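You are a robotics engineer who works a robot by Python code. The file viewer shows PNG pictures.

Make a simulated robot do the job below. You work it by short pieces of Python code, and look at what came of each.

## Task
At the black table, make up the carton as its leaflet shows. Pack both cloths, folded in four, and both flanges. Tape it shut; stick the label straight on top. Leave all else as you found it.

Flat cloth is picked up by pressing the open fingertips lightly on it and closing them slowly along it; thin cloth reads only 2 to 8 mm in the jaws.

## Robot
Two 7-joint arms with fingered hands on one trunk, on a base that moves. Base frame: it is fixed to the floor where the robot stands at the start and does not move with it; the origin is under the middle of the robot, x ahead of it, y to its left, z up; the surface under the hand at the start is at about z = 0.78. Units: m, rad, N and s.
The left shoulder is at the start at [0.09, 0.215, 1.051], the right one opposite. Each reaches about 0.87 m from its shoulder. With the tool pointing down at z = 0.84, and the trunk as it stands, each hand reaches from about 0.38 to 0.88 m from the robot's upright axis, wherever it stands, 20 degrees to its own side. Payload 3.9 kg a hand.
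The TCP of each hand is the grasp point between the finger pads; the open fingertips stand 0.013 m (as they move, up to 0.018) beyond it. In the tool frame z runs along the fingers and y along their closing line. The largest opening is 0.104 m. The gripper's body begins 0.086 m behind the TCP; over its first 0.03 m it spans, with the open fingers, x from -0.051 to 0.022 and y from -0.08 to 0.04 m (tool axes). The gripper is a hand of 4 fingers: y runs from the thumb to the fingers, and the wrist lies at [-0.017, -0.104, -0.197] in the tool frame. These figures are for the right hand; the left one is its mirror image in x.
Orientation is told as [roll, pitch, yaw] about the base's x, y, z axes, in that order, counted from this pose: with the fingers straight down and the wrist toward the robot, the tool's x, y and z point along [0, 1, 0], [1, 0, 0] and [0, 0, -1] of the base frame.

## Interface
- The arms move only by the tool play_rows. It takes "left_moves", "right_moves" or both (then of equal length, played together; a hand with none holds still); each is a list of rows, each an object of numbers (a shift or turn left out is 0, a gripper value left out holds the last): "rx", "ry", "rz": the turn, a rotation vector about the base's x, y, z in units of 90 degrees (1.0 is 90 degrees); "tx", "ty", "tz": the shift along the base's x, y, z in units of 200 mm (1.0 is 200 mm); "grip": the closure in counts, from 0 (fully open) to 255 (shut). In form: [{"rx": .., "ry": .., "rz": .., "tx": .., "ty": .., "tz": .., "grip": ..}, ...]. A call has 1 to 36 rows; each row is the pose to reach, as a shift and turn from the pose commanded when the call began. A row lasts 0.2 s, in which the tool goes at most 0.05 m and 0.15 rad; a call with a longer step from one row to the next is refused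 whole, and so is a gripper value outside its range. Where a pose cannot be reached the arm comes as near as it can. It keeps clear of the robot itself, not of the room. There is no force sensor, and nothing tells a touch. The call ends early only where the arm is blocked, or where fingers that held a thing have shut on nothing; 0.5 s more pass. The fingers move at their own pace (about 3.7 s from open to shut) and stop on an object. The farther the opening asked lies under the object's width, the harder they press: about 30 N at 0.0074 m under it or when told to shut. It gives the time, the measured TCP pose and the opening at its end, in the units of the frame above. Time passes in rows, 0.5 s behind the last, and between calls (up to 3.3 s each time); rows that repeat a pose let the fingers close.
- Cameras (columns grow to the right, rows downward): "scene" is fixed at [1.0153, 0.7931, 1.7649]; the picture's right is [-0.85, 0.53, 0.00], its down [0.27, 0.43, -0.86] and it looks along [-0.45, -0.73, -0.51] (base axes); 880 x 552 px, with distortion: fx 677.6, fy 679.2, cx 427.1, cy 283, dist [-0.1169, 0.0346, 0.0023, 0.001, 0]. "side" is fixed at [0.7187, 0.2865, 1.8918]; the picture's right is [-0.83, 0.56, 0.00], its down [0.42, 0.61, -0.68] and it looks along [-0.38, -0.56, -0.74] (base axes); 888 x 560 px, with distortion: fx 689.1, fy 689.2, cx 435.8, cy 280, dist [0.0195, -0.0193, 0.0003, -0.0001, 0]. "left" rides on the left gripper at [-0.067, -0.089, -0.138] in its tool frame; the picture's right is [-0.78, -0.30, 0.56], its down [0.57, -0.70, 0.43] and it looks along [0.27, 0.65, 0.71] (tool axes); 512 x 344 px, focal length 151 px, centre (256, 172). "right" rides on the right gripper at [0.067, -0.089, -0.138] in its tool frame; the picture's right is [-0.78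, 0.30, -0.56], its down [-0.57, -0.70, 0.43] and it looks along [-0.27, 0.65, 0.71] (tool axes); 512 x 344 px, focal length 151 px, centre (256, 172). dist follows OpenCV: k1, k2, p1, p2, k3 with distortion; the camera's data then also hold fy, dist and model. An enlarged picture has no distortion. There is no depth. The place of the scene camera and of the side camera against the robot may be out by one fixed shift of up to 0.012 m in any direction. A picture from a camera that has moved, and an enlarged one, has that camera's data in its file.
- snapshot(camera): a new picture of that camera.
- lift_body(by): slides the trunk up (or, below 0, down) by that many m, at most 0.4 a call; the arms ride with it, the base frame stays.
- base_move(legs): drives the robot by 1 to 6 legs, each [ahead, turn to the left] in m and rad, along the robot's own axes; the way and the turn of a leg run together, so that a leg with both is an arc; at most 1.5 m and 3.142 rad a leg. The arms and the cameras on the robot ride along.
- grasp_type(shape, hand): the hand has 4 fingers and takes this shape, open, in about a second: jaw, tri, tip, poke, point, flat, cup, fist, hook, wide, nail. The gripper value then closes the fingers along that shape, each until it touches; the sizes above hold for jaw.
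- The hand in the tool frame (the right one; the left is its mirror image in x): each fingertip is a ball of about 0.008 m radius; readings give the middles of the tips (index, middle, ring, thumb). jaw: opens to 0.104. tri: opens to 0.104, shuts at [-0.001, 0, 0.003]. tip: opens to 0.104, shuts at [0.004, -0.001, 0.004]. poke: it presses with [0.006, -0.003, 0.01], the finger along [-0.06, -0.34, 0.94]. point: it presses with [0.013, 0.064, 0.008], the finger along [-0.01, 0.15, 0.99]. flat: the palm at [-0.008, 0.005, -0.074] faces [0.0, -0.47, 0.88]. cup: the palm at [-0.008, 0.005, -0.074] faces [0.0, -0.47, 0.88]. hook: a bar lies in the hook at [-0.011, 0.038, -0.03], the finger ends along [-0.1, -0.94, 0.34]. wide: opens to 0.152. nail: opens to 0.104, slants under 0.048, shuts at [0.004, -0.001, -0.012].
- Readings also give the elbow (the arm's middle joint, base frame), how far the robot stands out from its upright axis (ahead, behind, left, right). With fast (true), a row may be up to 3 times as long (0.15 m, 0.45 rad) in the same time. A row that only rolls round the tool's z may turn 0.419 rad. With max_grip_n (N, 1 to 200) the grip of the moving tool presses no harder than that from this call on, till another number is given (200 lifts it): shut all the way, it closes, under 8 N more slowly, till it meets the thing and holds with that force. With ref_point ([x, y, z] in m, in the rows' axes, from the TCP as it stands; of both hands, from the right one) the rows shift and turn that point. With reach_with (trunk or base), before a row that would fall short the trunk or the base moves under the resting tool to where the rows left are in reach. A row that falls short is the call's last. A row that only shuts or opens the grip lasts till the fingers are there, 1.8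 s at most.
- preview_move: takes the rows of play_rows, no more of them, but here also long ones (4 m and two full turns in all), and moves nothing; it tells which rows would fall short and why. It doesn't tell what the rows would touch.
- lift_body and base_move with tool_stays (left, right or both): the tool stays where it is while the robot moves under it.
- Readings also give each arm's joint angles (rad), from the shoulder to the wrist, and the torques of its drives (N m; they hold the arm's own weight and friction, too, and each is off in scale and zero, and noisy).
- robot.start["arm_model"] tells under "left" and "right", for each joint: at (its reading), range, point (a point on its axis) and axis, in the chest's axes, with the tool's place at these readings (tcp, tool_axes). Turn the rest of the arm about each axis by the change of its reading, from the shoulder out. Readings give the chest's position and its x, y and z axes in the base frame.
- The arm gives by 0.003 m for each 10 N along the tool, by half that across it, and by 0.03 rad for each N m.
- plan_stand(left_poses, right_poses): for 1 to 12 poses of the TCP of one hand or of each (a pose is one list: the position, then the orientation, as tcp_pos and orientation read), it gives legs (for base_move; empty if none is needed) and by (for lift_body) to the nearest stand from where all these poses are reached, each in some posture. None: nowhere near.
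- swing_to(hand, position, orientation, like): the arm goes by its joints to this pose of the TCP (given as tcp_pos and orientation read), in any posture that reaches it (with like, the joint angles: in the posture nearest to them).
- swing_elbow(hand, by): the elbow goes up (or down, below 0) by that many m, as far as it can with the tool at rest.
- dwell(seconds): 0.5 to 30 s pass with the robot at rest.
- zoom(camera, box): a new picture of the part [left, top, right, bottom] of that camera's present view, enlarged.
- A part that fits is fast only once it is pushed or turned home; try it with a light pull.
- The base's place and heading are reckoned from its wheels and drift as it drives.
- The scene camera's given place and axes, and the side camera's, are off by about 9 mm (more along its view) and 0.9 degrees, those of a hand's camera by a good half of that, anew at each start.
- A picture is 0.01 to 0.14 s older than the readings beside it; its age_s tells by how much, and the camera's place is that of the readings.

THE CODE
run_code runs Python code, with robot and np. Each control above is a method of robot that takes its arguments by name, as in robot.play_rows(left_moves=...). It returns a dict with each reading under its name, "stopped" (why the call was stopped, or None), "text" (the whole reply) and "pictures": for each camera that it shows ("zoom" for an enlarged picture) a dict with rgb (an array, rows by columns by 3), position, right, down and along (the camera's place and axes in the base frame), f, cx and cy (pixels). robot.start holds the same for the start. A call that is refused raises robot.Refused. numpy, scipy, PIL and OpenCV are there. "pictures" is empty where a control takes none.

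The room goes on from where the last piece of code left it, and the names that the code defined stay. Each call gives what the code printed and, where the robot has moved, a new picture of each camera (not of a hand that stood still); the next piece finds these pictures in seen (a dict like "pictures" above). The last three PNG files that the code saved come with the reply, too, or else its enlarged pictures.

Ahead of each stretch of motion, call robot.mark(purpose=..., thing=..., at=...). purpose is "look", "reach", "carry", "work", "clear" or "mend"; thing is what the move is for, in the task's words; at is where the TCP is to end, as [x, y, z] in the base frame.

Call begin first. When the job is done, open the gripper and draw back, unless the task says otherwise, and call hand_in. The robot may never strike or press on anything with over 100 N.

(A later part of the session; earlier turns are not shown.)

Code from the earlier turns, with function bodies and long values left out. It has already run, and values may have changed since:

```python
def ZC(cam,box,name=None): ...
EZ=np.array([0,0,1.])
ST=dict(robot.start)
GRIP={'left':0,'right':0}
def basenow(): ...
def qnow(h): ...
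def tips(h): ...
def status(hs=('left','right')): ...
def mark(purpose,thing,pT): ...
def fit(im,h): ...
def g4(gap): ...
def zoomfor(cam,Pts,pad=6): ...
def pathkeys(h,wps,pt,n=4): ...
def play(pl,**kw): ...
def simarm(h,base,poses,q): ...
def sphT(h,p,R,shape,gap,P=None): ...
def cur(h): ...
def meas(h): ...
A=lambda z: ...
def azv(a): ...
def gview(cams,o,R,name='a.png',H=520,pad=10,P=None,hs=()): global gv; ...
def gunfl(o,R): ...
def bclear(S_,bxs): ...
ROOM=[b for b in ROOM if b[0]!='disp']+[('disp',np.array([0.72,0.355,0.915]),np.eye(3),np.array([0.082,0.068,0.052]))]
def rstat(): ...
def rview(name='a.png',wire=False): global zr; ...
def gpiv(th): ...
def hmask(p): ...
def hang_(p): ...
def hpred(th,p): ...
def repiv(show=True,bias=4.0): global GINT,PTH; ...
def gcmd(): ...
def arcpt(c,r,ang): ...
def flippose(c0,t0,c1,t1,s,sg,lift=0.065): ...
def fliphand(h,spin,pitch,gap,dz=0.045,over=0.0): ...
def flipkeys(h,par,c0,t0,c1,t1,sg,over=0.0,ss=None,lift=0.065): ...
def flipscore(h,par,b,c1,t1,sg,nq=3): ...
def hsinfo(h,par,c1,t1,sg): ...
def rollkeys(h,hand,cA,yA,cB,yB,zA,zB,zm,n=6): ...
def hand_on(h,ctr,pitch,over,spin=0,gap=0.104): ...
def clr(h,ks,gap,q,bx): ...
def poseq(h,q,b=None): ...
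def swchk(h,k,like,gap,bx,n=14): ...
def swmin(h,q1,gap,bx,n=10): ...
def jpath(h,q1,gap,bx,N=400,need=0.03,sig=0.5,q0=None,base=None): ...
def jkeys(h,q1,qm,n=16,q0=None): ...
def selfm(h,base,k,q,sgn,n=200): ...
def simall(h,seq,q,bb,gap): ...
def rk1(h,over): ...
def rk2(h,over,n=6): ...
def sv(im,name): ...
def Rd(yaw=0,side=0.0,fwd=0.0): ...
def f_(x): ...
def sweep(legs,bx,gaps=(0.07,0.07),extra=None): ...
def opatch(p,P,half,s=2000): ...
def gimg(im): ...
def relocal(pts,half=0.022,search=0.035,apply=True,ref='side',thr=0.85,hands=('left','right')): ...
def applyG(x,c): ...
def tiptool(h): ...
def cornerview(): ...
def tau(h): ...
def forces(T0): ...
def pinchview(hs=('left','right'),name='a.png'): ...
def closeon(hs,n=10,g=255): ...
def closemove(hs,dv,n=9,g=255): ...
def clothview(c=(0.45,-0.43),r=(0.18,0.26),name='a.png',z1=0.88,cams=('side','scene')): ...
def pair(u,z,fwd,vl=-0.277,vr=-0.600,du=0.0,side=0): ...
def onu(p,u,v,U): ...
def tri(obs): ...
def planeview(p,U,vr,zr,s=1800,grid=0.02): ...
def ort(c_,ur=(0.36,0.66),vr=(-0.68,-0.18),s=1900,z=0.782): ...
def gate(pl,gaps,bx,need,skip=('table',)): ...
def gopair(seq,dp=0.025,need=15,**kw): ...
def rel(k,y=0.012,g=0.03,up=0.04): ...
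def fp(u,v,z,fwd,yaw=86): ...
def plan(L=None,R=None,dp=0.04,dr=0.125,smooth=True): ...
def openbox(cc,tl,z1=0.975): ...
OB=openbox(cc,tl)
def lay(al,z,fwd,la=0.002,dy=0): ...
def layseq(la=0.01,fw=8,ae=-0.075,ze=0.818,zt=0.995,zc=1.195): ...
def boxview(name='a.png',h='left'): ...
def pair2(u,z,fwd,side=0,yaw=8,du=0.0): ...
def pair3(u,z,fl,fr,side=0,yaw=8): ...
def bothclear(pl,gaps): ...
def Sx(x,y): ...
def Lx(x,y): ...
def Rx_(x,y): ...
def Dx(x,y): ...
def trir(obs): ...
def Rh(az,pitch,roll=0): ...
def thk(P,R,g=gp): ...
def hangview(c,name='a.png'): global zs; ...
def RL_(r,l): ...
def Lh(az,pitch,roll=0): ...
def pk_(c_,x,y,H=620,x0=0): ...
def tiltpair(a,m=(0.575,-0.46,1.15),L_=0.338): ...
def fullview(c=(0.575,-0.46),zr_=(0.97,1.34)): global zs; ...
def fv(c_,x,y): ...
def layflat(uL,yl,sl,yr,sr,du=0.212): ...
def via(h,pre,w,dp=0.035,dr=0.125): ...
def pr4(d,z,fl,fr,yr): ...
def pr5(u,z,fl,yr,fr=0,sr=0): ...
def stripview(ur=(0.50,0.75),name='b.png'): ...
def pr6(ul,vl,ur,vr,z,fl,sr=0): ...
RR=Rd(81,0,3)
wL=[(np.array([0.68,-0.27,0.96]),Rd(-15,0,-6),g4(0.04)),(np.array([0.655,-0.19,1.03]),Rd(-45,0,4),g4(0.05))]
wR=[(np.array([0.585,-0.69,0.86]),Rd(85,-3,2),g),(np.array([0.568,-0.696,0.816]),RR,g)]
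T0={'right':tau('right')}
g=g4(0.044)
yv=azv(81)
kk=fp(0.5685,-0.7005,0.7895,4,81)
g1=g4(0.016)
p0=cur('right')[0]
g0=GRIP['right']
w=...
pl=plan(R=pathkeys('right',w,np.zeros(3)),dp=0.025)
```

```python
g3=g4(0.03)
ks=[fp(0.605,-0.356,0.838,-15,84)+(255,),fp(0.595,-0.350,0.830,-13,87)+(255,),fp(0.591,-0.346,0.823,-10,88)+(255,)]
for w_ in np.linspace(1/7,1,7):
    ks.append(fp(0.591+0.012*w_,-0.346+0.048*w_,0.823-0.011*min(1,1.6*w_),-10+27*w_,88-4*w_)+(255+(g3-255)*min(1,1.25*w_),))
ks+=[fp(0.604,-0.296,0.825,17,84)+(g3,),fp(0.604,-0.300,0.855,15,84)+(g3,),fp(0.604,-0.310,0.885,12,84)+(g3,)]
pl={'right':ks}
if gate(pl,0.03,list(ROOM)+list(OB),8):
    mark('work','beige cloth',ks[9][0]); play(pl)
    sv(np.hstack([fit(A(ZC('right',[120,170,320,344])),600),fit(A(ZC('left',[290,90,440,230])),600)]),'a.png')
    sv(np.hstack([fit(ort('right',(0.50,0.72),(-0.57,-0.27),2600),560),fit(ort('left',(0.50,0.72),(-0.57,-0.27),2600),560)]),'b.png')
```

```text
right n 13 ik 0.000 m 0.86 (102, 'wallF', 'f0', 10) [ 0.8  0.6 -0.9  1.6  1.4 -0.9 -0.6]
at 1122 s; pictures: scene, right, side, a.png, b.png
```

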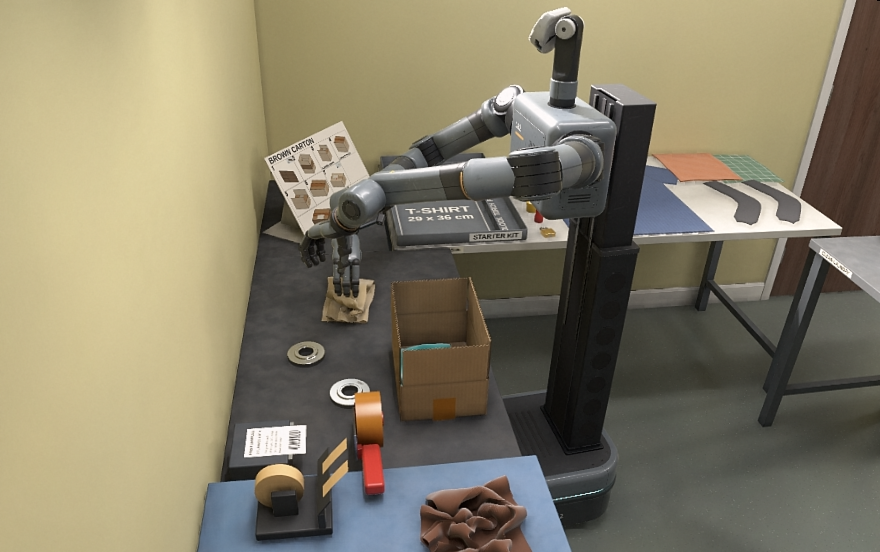

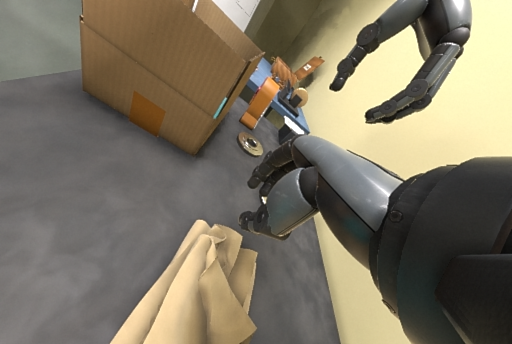

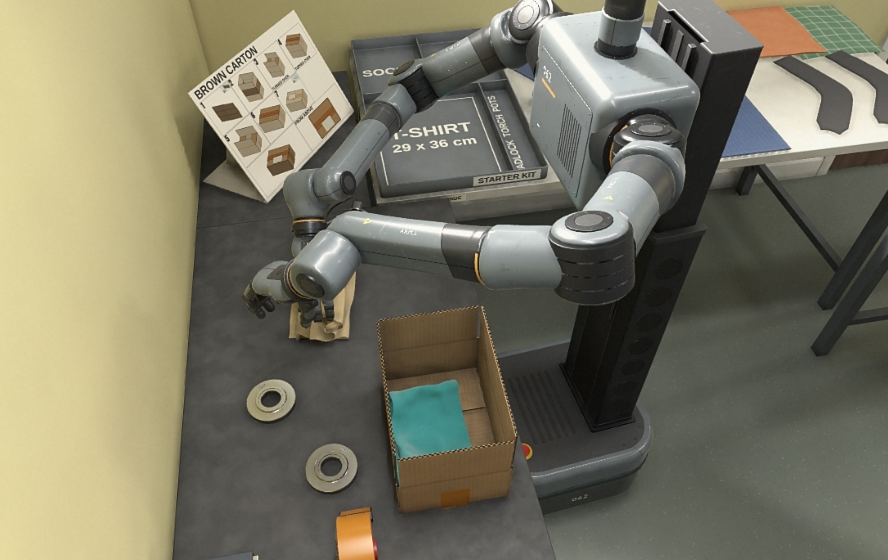

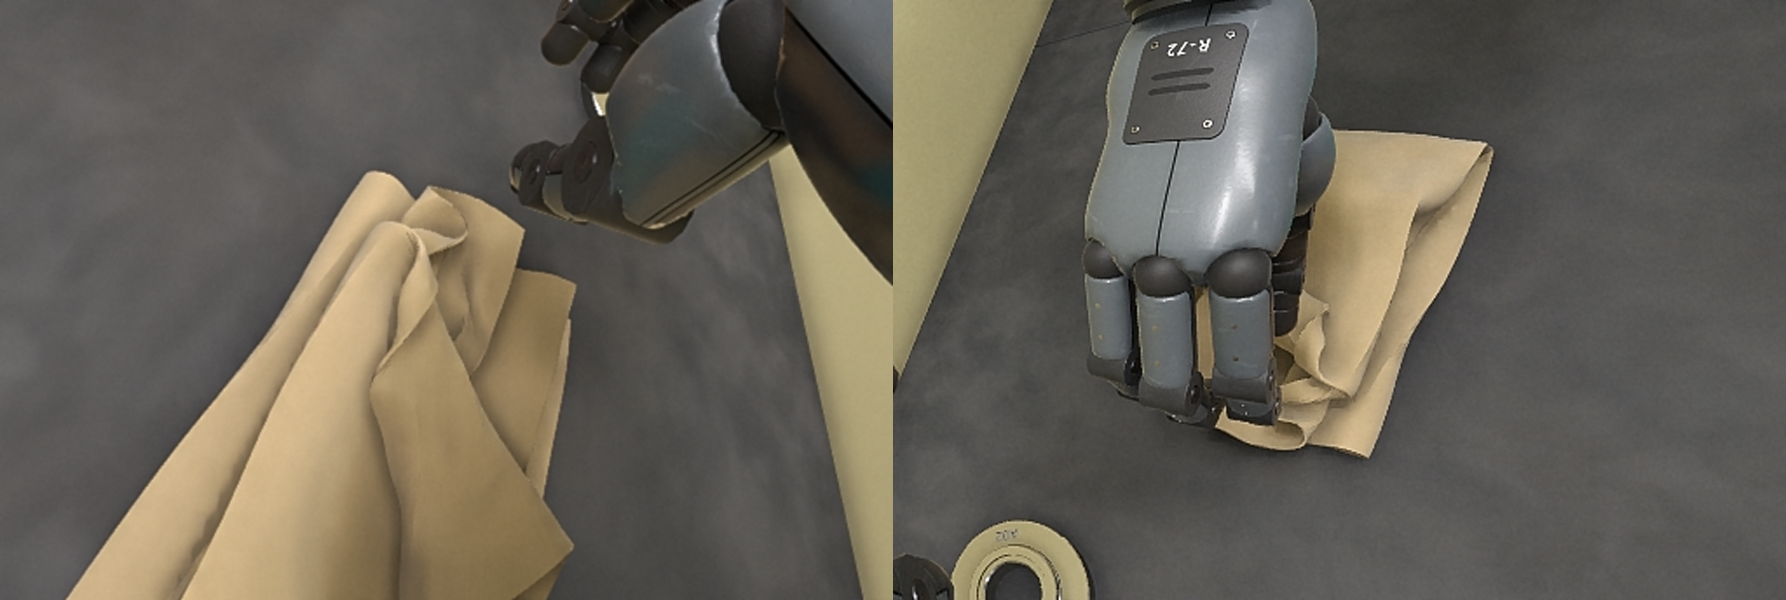

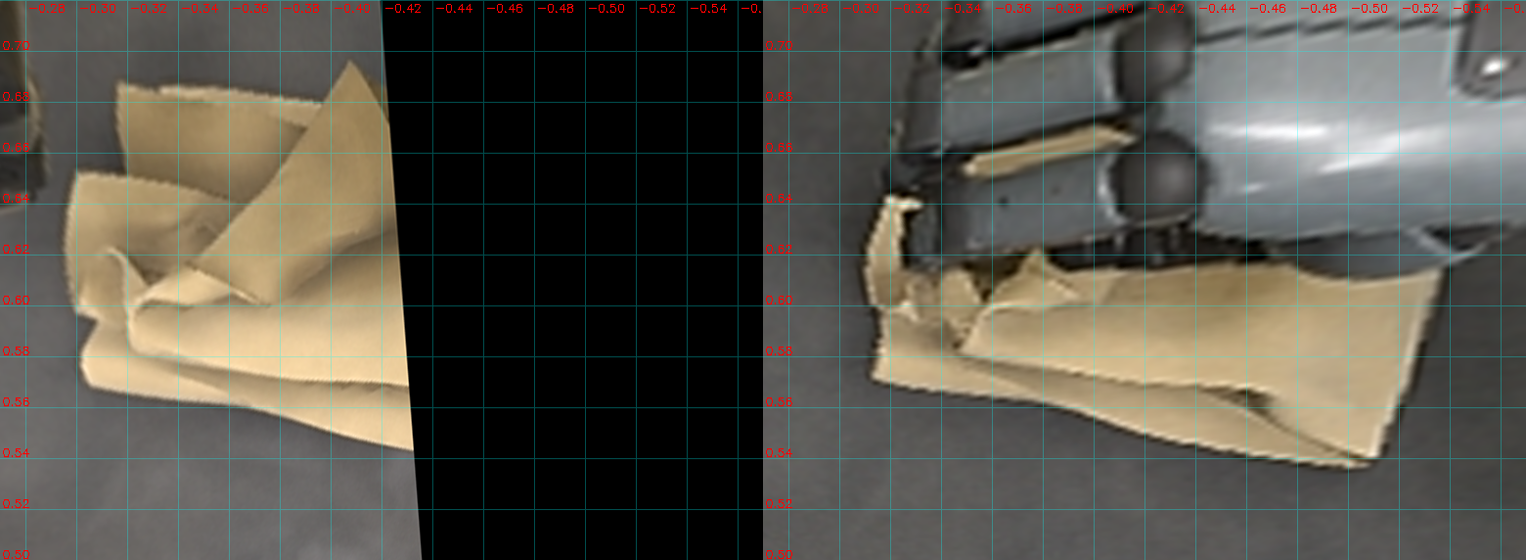

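```python
k=(np.array([0.585,-0.47,0.885]),Rd(60,0,8),g4(0.03))
pl=plan(R=[k],dp=0.035)
if gate(pl,0.03,list(ROOM)+list(OB),8):
    mark('clear','beige cloth',k[0]); play(pl)
    P=np.array([[0.62+a*0.09,-0.41+b*0.12,z] for a in(-1,1) for b in(-1,1) for z in (0.78,0.83)])
    zs={c_:zoomfor(c_,P,pad=2) for c_ in ('right','left','scene')}
    sv(np.hstack([fit(A(zs[c_]),640) for c_ in ('right','left')]),'a.png'); sv(fit(A(zs['scene']),640),'c.png')
    sv(np.hstack([fit(ort(c_,(0.50,0.73),(-0.57,-0.27),2600,0.79),500) for c_ in ('right','left','scene')]),'b.png')
```

```text
right n 6 ik 0.000 m 0.53 (120, 'wallF', 'f0', 0) [ 0.5  1.  -0.8  2.   1.1 -0.7 -0.1]
at 1124 s; pictures: scene, right, side, a.png, c.png, b.png
```

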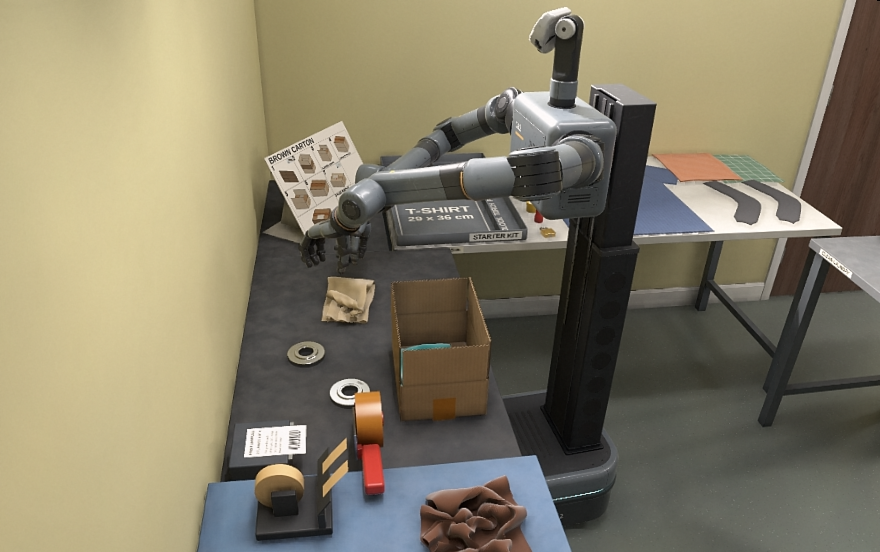

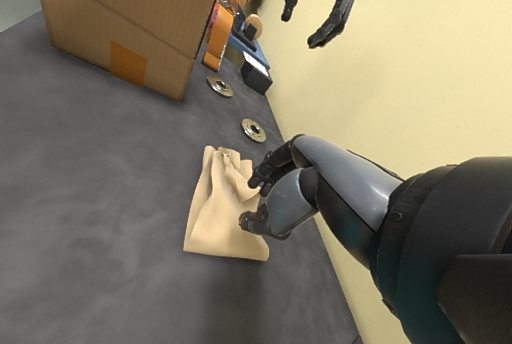

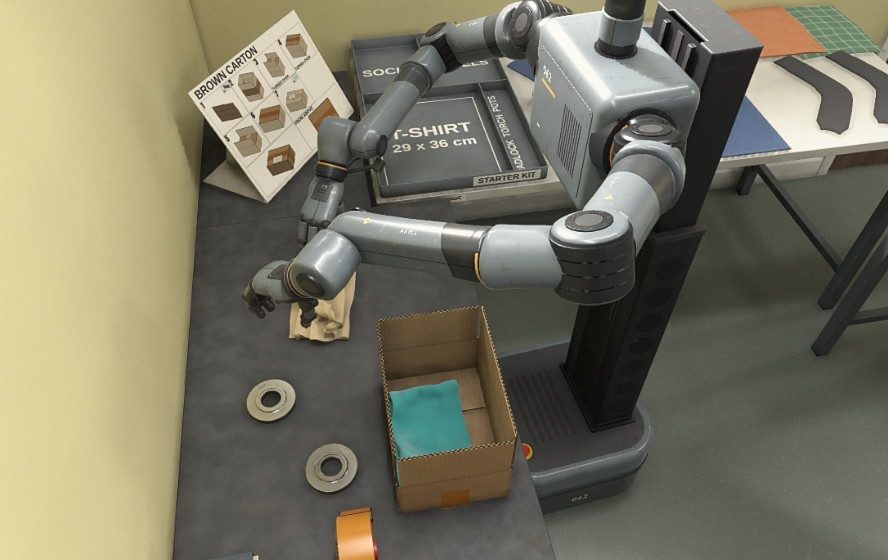

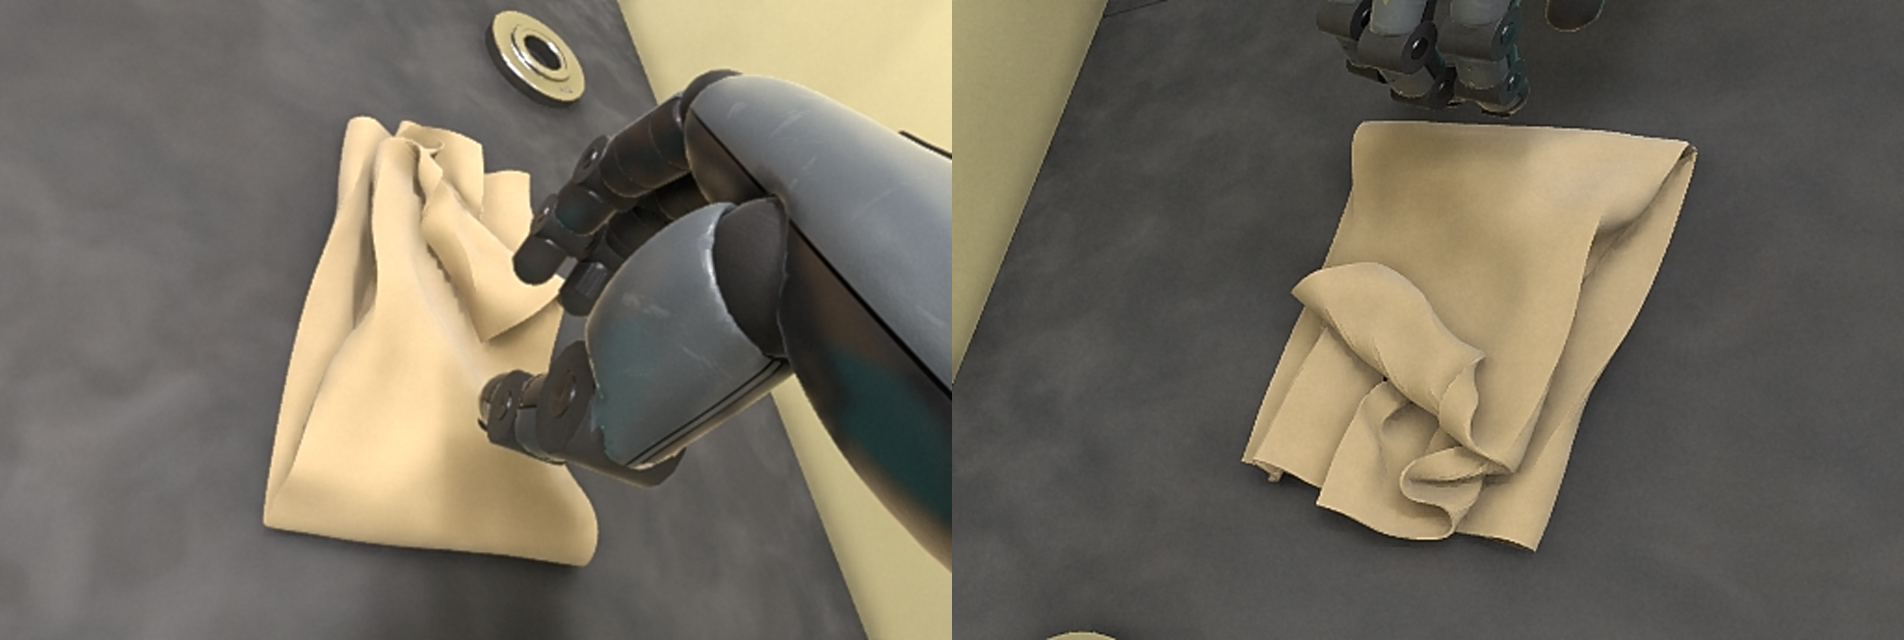

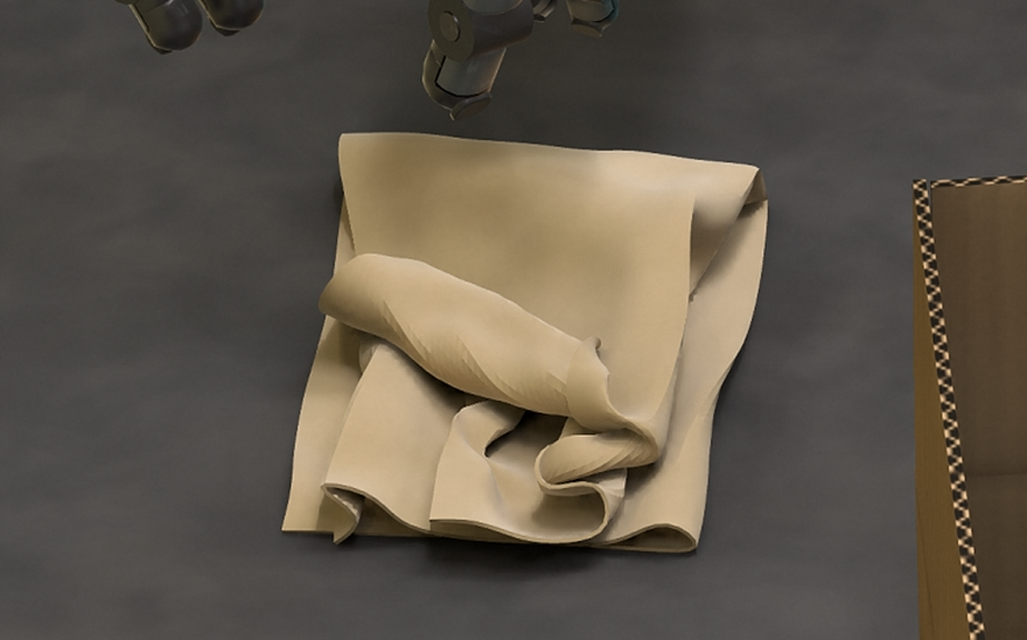

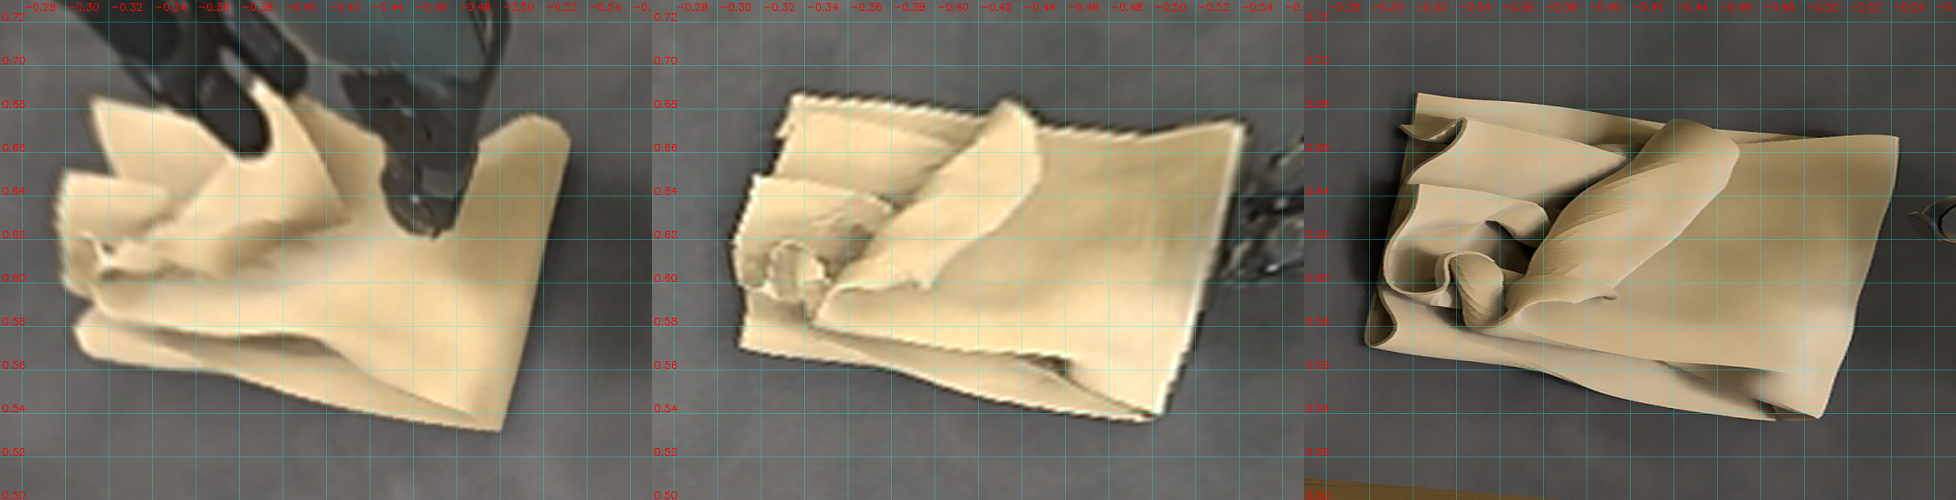

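```python
gL=g4(0.056); yv=azv(-102); fc=np.array([0.598,-0.516,0.0]); RK=Rd(-101,-3.5,-0.5)
pk0=fc-yv*0.022+EZ*0.825
wR=[(np.array([0.55,-0.58,0.93]),Rd(55,0,6)),(np.array([0.50,-0.68,0.96]),Rd(50,0,5)),(np.array([0.485,-0.70,0.965]),Rd(48,0,5))]
wL=[(np.array([0.635,-0.27,1.0]),Rd(-65,0,4),gL),(np.array([0.615,-0.42,0.91]),Rd(-90,-3,2),gL),(pk0,RK,gL)]
pl=plan(pathkeys('left',wL,np.zeros(3)),pathkeys('right',wR,np.zeros(3)),dp=0.04)
rs=simarm('left',basenow(),[k[:2] for k in pl['left']]+[(pk0-EZ*0.036,RK)]*2,qnow('left')); print(np.round(rs[-1][0],2),rs[-1][1],np.round([r[0][4:6] for r in rs][::2],1).tolist(),bothclear(pl,{'left':0.056,'right':0.03}),bclear(sphT('left',pk0-EZ*0.036,RK,'jaw',0.056,rs[-1][3]),list(OB)))
if gate(pl,{'left':0.056,'right':0.03},list(ROOM)+list(OB),20) and rs[-1][1]<0.002:
    mark('reach','beige cloth',pk0); play(pl); status(('left',)); print(np.round(tips('left'),4))
    sv(np.hstack([fit(ort('left',(0.50,0.72),(-0.60,-0.40),2600,0.786),560),fit(ort('right',(0.50,0.72),(-0.60,-0.40),2600,0.786),560),fit(A(zoomfor('right',[[0.53,-0.5,0.78],[0.53,-0.46,0.81],[0.62,-0.54,0.78]],pad=5)),560)]),'b.png')
```

```text
[ 1.15  0.07 -1.28  0.78  1.77 -0.92 -1.21] 3.0693732666205136e-05 [[1.9, -0.6], [2.0, -0.7], [1.9, -0.7], [1.9, -0.8], [1.8, -0.8], [1.8, -0.9], [1.8, -0.9]] (166, 'f0', 'f0', 10) (89, 'wallR', 'arm')
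left n 12 ik 0.000 m 0.57 (104, 'wallR', 'arm', 11) [ 1.2  0.2 -1.3  1.   1.8 -0.9 -1.1]
right n 12 ik 0.000 m 0.25 (121, 'white', 'th', 6) [ 0.2  2.1 -0.6  2.3  2.5 -0.3 -0.9]
t 1126.8 base [ 0.031 -0.399  0.084  1.24 ]
left tcp [ 0.5996 -0.4952  0.8267] err [-2.9 -0.7  1.7] mm [-0.1 -0.2  0. ] gap 0.0532 q [ 1.29  0.2  -1.46  0.98  1.97 -0.84 -1.11] tau [18.75, 2.21, 6.62, 3.38, -0.32, 0.59, -0.2]
[[ 0.5839 -0.5271  0.8223]
 [ 0.6041 -0.5317  0.8233]
 [ 0.6246 -0.5354  0.8278]
 [ 0.6064 -0.4599  0.8243]]
at 1127 s; pictures: scene, right, left, side, b.png
```

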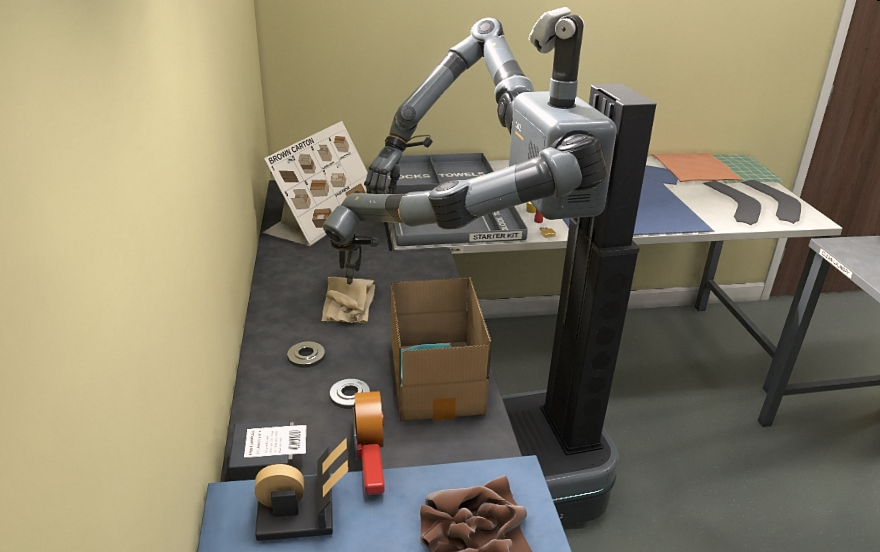

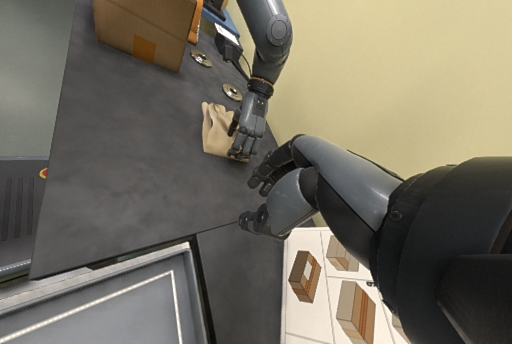

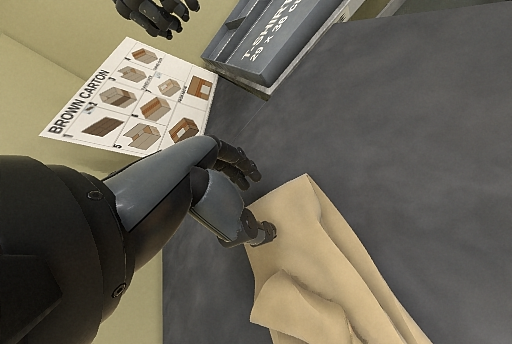

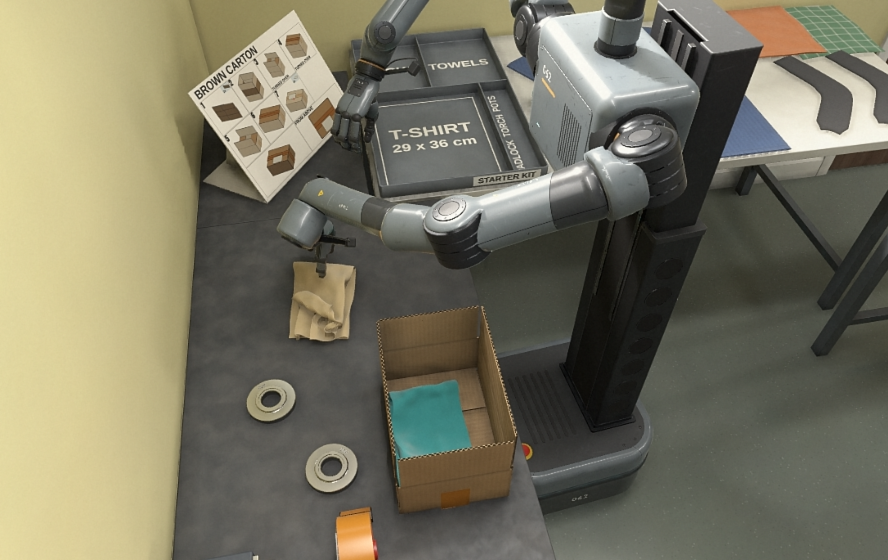

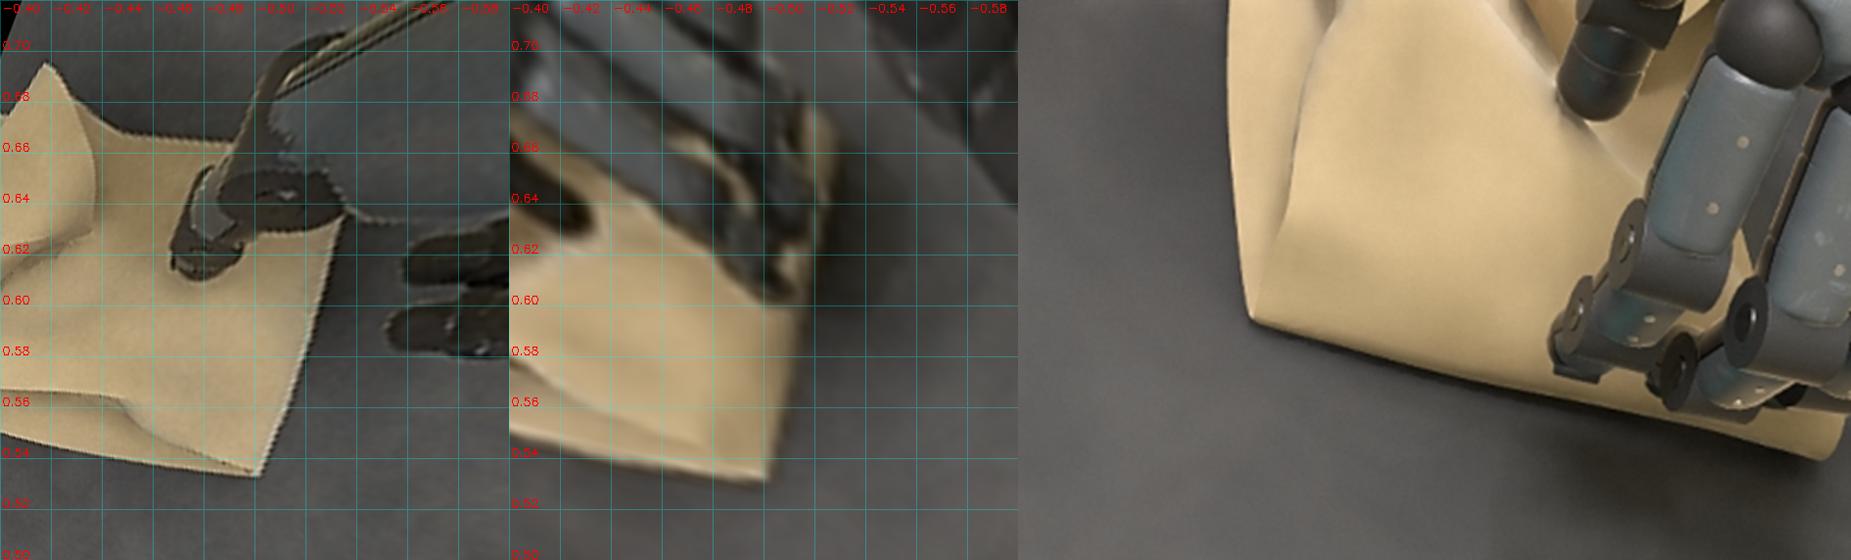

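```python
T0={'left':tau('left')}; p1=np.array([0.597,-0.497,0.790])
play({'left':[(p1+EZ*0.018,RK,gL),(p1+EZ*0.007,RK,gL),(p1+EZ*0.002,RK,gL),(p1,RK,gL)]}); forces(T0); print(np.round(tips('left'),4))
yv=azv(-101); g1=g4(0.02); mark('work','beige cloth',p1-yv*0.02)
play({'left':[(p1-yv*0.016*w,RK,gL+(g1-gL)*w) for w in np.linspace(1/9,1,9)]}); forces(T0); print(np.round(tips('left'),4))
def foldview(name='a.png'):
    p=meas('left')[0]; sv(np.hstack([fit(A(ZC('left',[215,140,355,260])),620),fit(A(zoomfor('right',p+np.array([[-0.075,0.03,-0.03],[-0.07,0.05,0.02],[0.04,-0.03,-0.02],[0.04,0.03,0.03]]),pad=3)),620)]),name)
foldview()
```

```text
left F [ 2.  -1.9 -9.7] err [-2.7 -0.9  5. ] z 0.7949 gap 0.0542
[[ 0.5784 -0.5298  0.7905]
 [ 0.5986 -0.5343  0.7915]
 [ 0.6192 -0.5381  0.7958]
 [ 0.6016 -0.4611  0.7932]]
left F [-0.3 -0.4 -5.4] err [-2.6 -0.9  3.4] z 0.7933 gap 0.0178
[[ 0.5868 -0.4948  0.7903]
 [ 0.6045 -0.5     0.7909]
 [ 0.625  -0.5031  0.7935]
 [ 0.5966 -0.4797  0.7943]]
at 1131 s; pictures: scene, left, side, a.png
```

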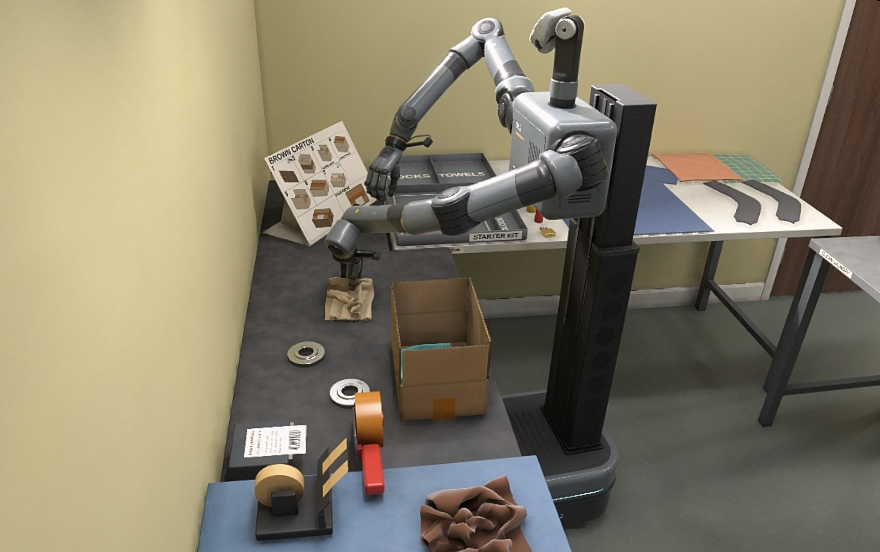

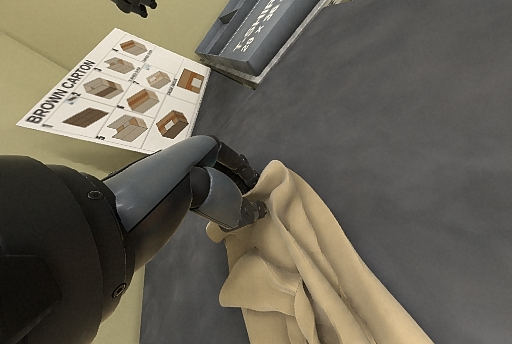

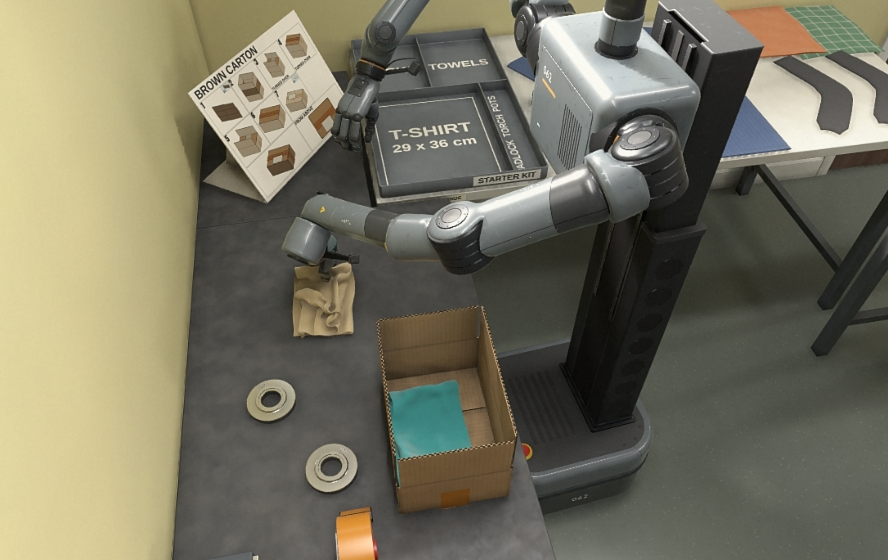

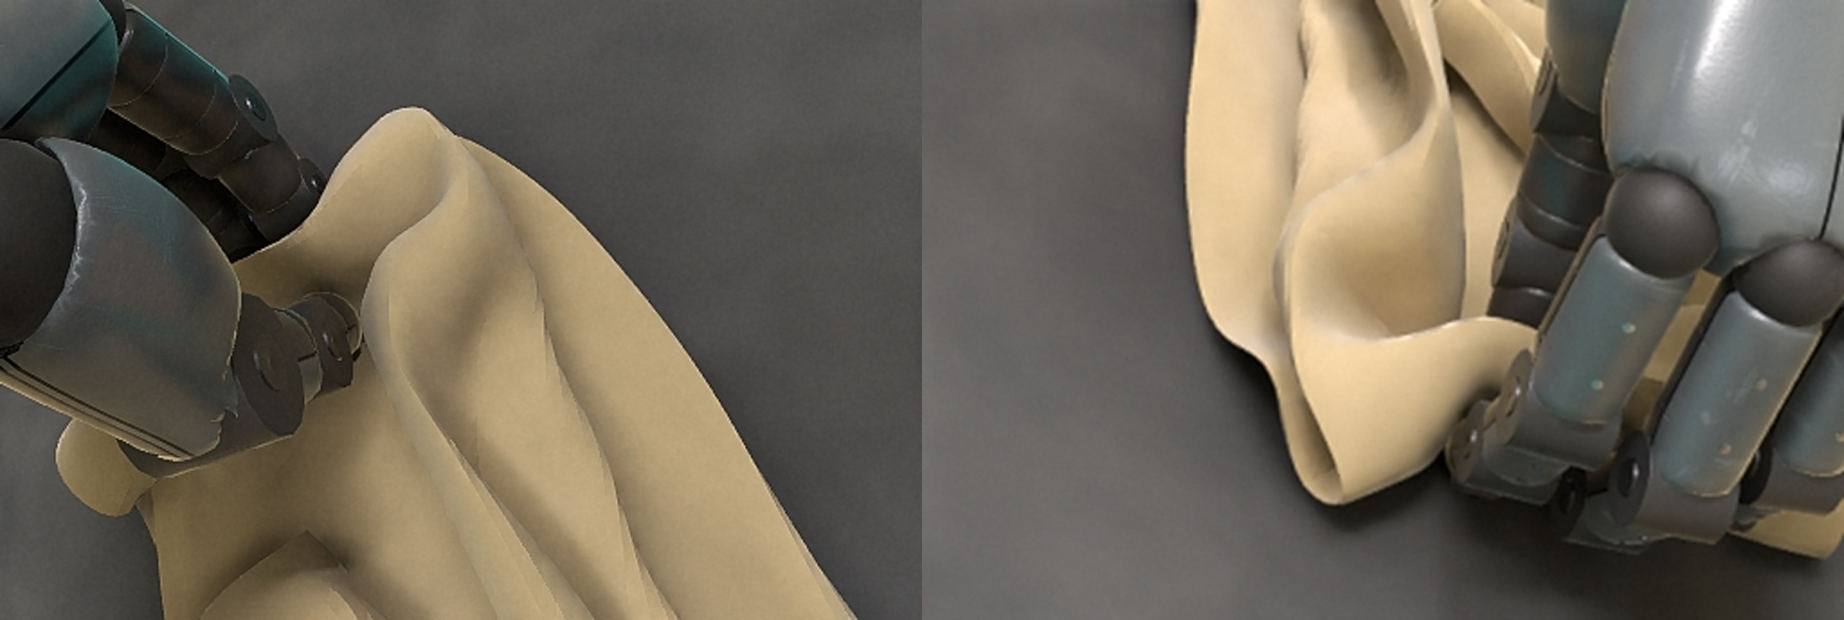

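```python
closemove(['left'],{'left':list(-yv*0.004)},n=4); forces(T0)
wL=[(np.array([0.603,-0.468,0.825]),Rd(-100,-3,0)),(np.array([0.608,-0.435,0.885]),Rd(-99,-2,2))]
pl=plan(L=pathkeys('left',wL,np.zeros(3)),dp=0.022)
if gate(pl,0.005,list(ROOM)+list(OB),10):
    mark('carry','beige cloth',wL[-1][0]); play(pl); status(('left',))
    P=np.array([[0.61+a*0.08,-0.41+b*0.08,z] for a in(-1,1) for b in(-1,1) for z in (0.78,0.90)])
    sv(np.hstack([fit(A(zoomfor(c_,P,pad=2)),620) for c_ in ('right','scene')]),'a.png'); sv(fit(A(zoomfor('side',P,pad=2)),620),'b.png')
```

```text
left F [ 0.1  0.6 -7.1] err [-2.2 -1.3  5. ] z 0.7949 gap 0.0059
left n 6 ik 0.000 m 0.59 (98, 'wallR', 'arm', 0) [ 1.2  0.4 -1.3  1.2  1.9 -1.  -1. ]
t 1135.6 base [ 0.03  -0.399  0.084  1.238]
left tcp [ 0.6055 -0.4354  0.8873] err [-2.4 -0.5  2.5] mm [-0.1 -0.1  0.1] gap 0.0035 q [ 1.35  0.48 -1.45  1.25  2.07 -0.87 -1.07] tau [17.98, 3.75, 7.37, 2.68, -0.3, 0.74, -0.24]
at 1136 s; pictures: scene, left, side, a.png, b.png
```

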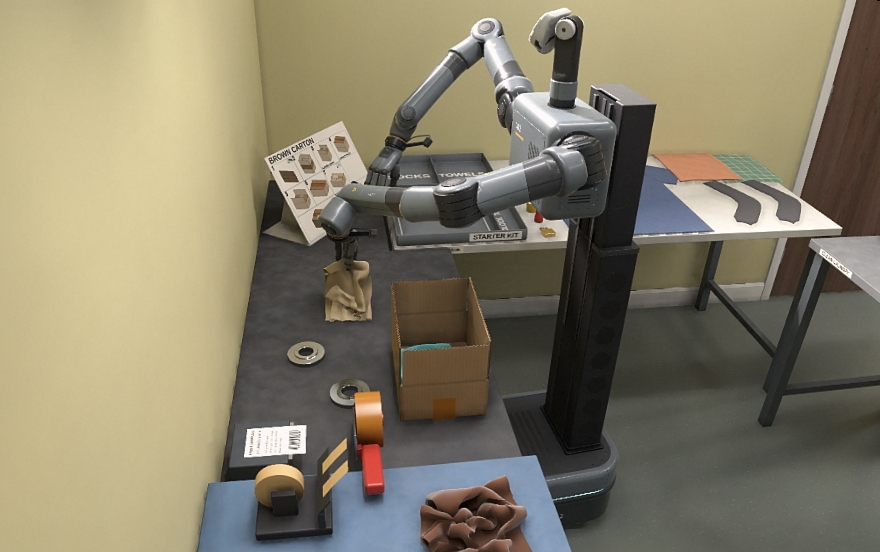

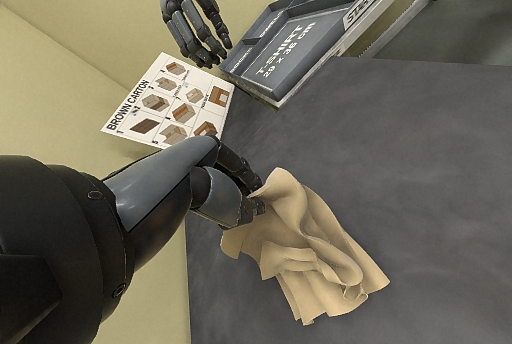

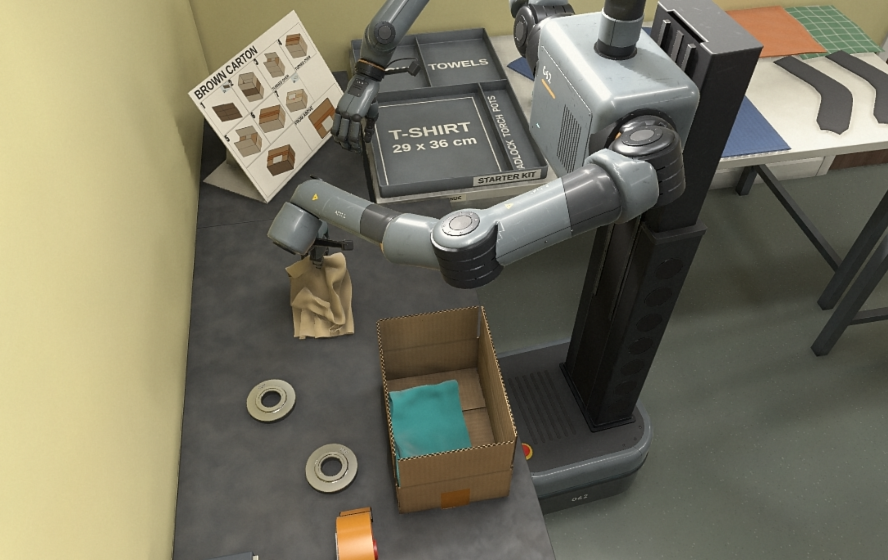

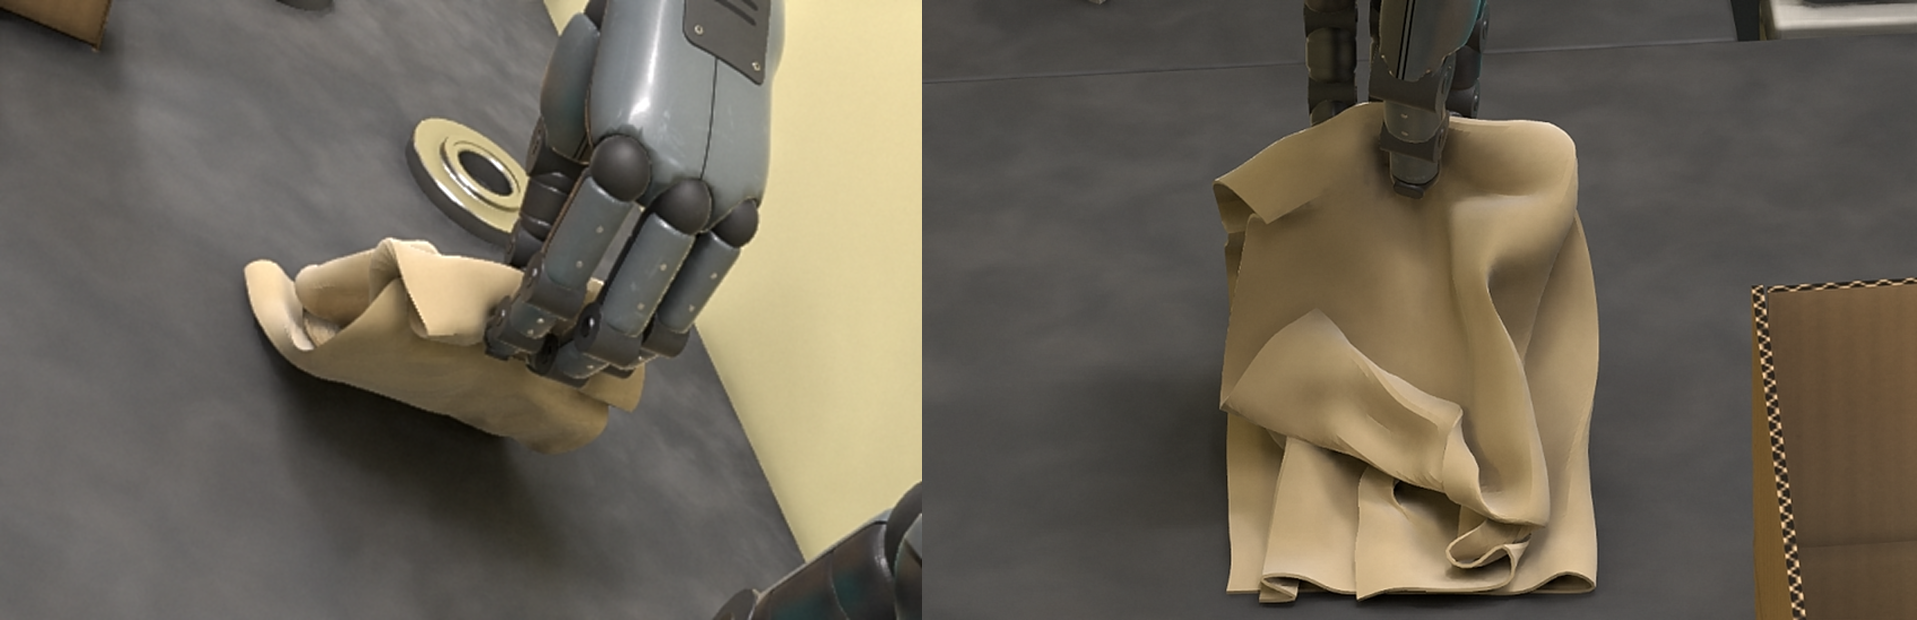

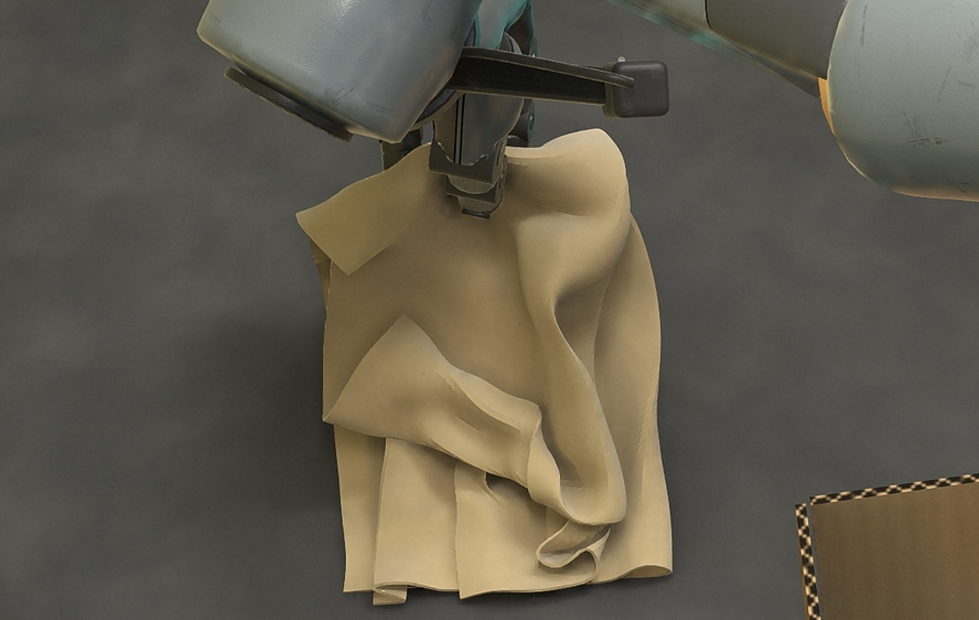

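```python
wL=[(np.array([0.608,-0.385,0.955]),Rd(-96,-1,5)),(np.array([0.595,-0.345,1.03]),Rd(-93,0,7))]
pl=plan(L=pathkeys('left',wL,np.zeros(3)),dp=0.025)
if gate(pl,0.005,list(ROOM)+list(OB),10):
    mark('carry','beige cloth',wL[-1][0]); play(pl); status(('left',))
    P=np.array([[0.595+a*0.08,-0.345+b*0.04,z] for a in(-1,1) for b in(-1,1) for z in (0.80,1.04)])
    sv(np.hstack([fit(A(zoomfor(c_,P,pad=2)),620) for c_ in ('right','scene')]),'a.png'); sv(np.hstack([fit(A(zoomfor('side',P,pad=2)),620),fit(A(ZC('left',[210,150,370,300])),620)]),'b.png')
```

```text
left n 8 ik 0.000 m 0.81 (114, 'wallR', 'cam', 1) [ 1.3  0.9 -1.1  1.6  2.1 -1.1 -0.9]
t 1138.2 base [ 0.03  -0.398  0.084  1.238]
left tcp [ 0.5923 -0.3448  1.0322] err [-2.8  0.2  2.3] mm [-0.2 -0.3 -0.1] gap 0.0035 q [ 1.42  0.92 -1.31  1.61  2.23 -0.98 -0.95] tau [18.6, 3.96, 8.63, 1.32, -0.24, 0.8, -0.06]
at 1142 s; pictures: scene, left, side, a.png, b.png
```

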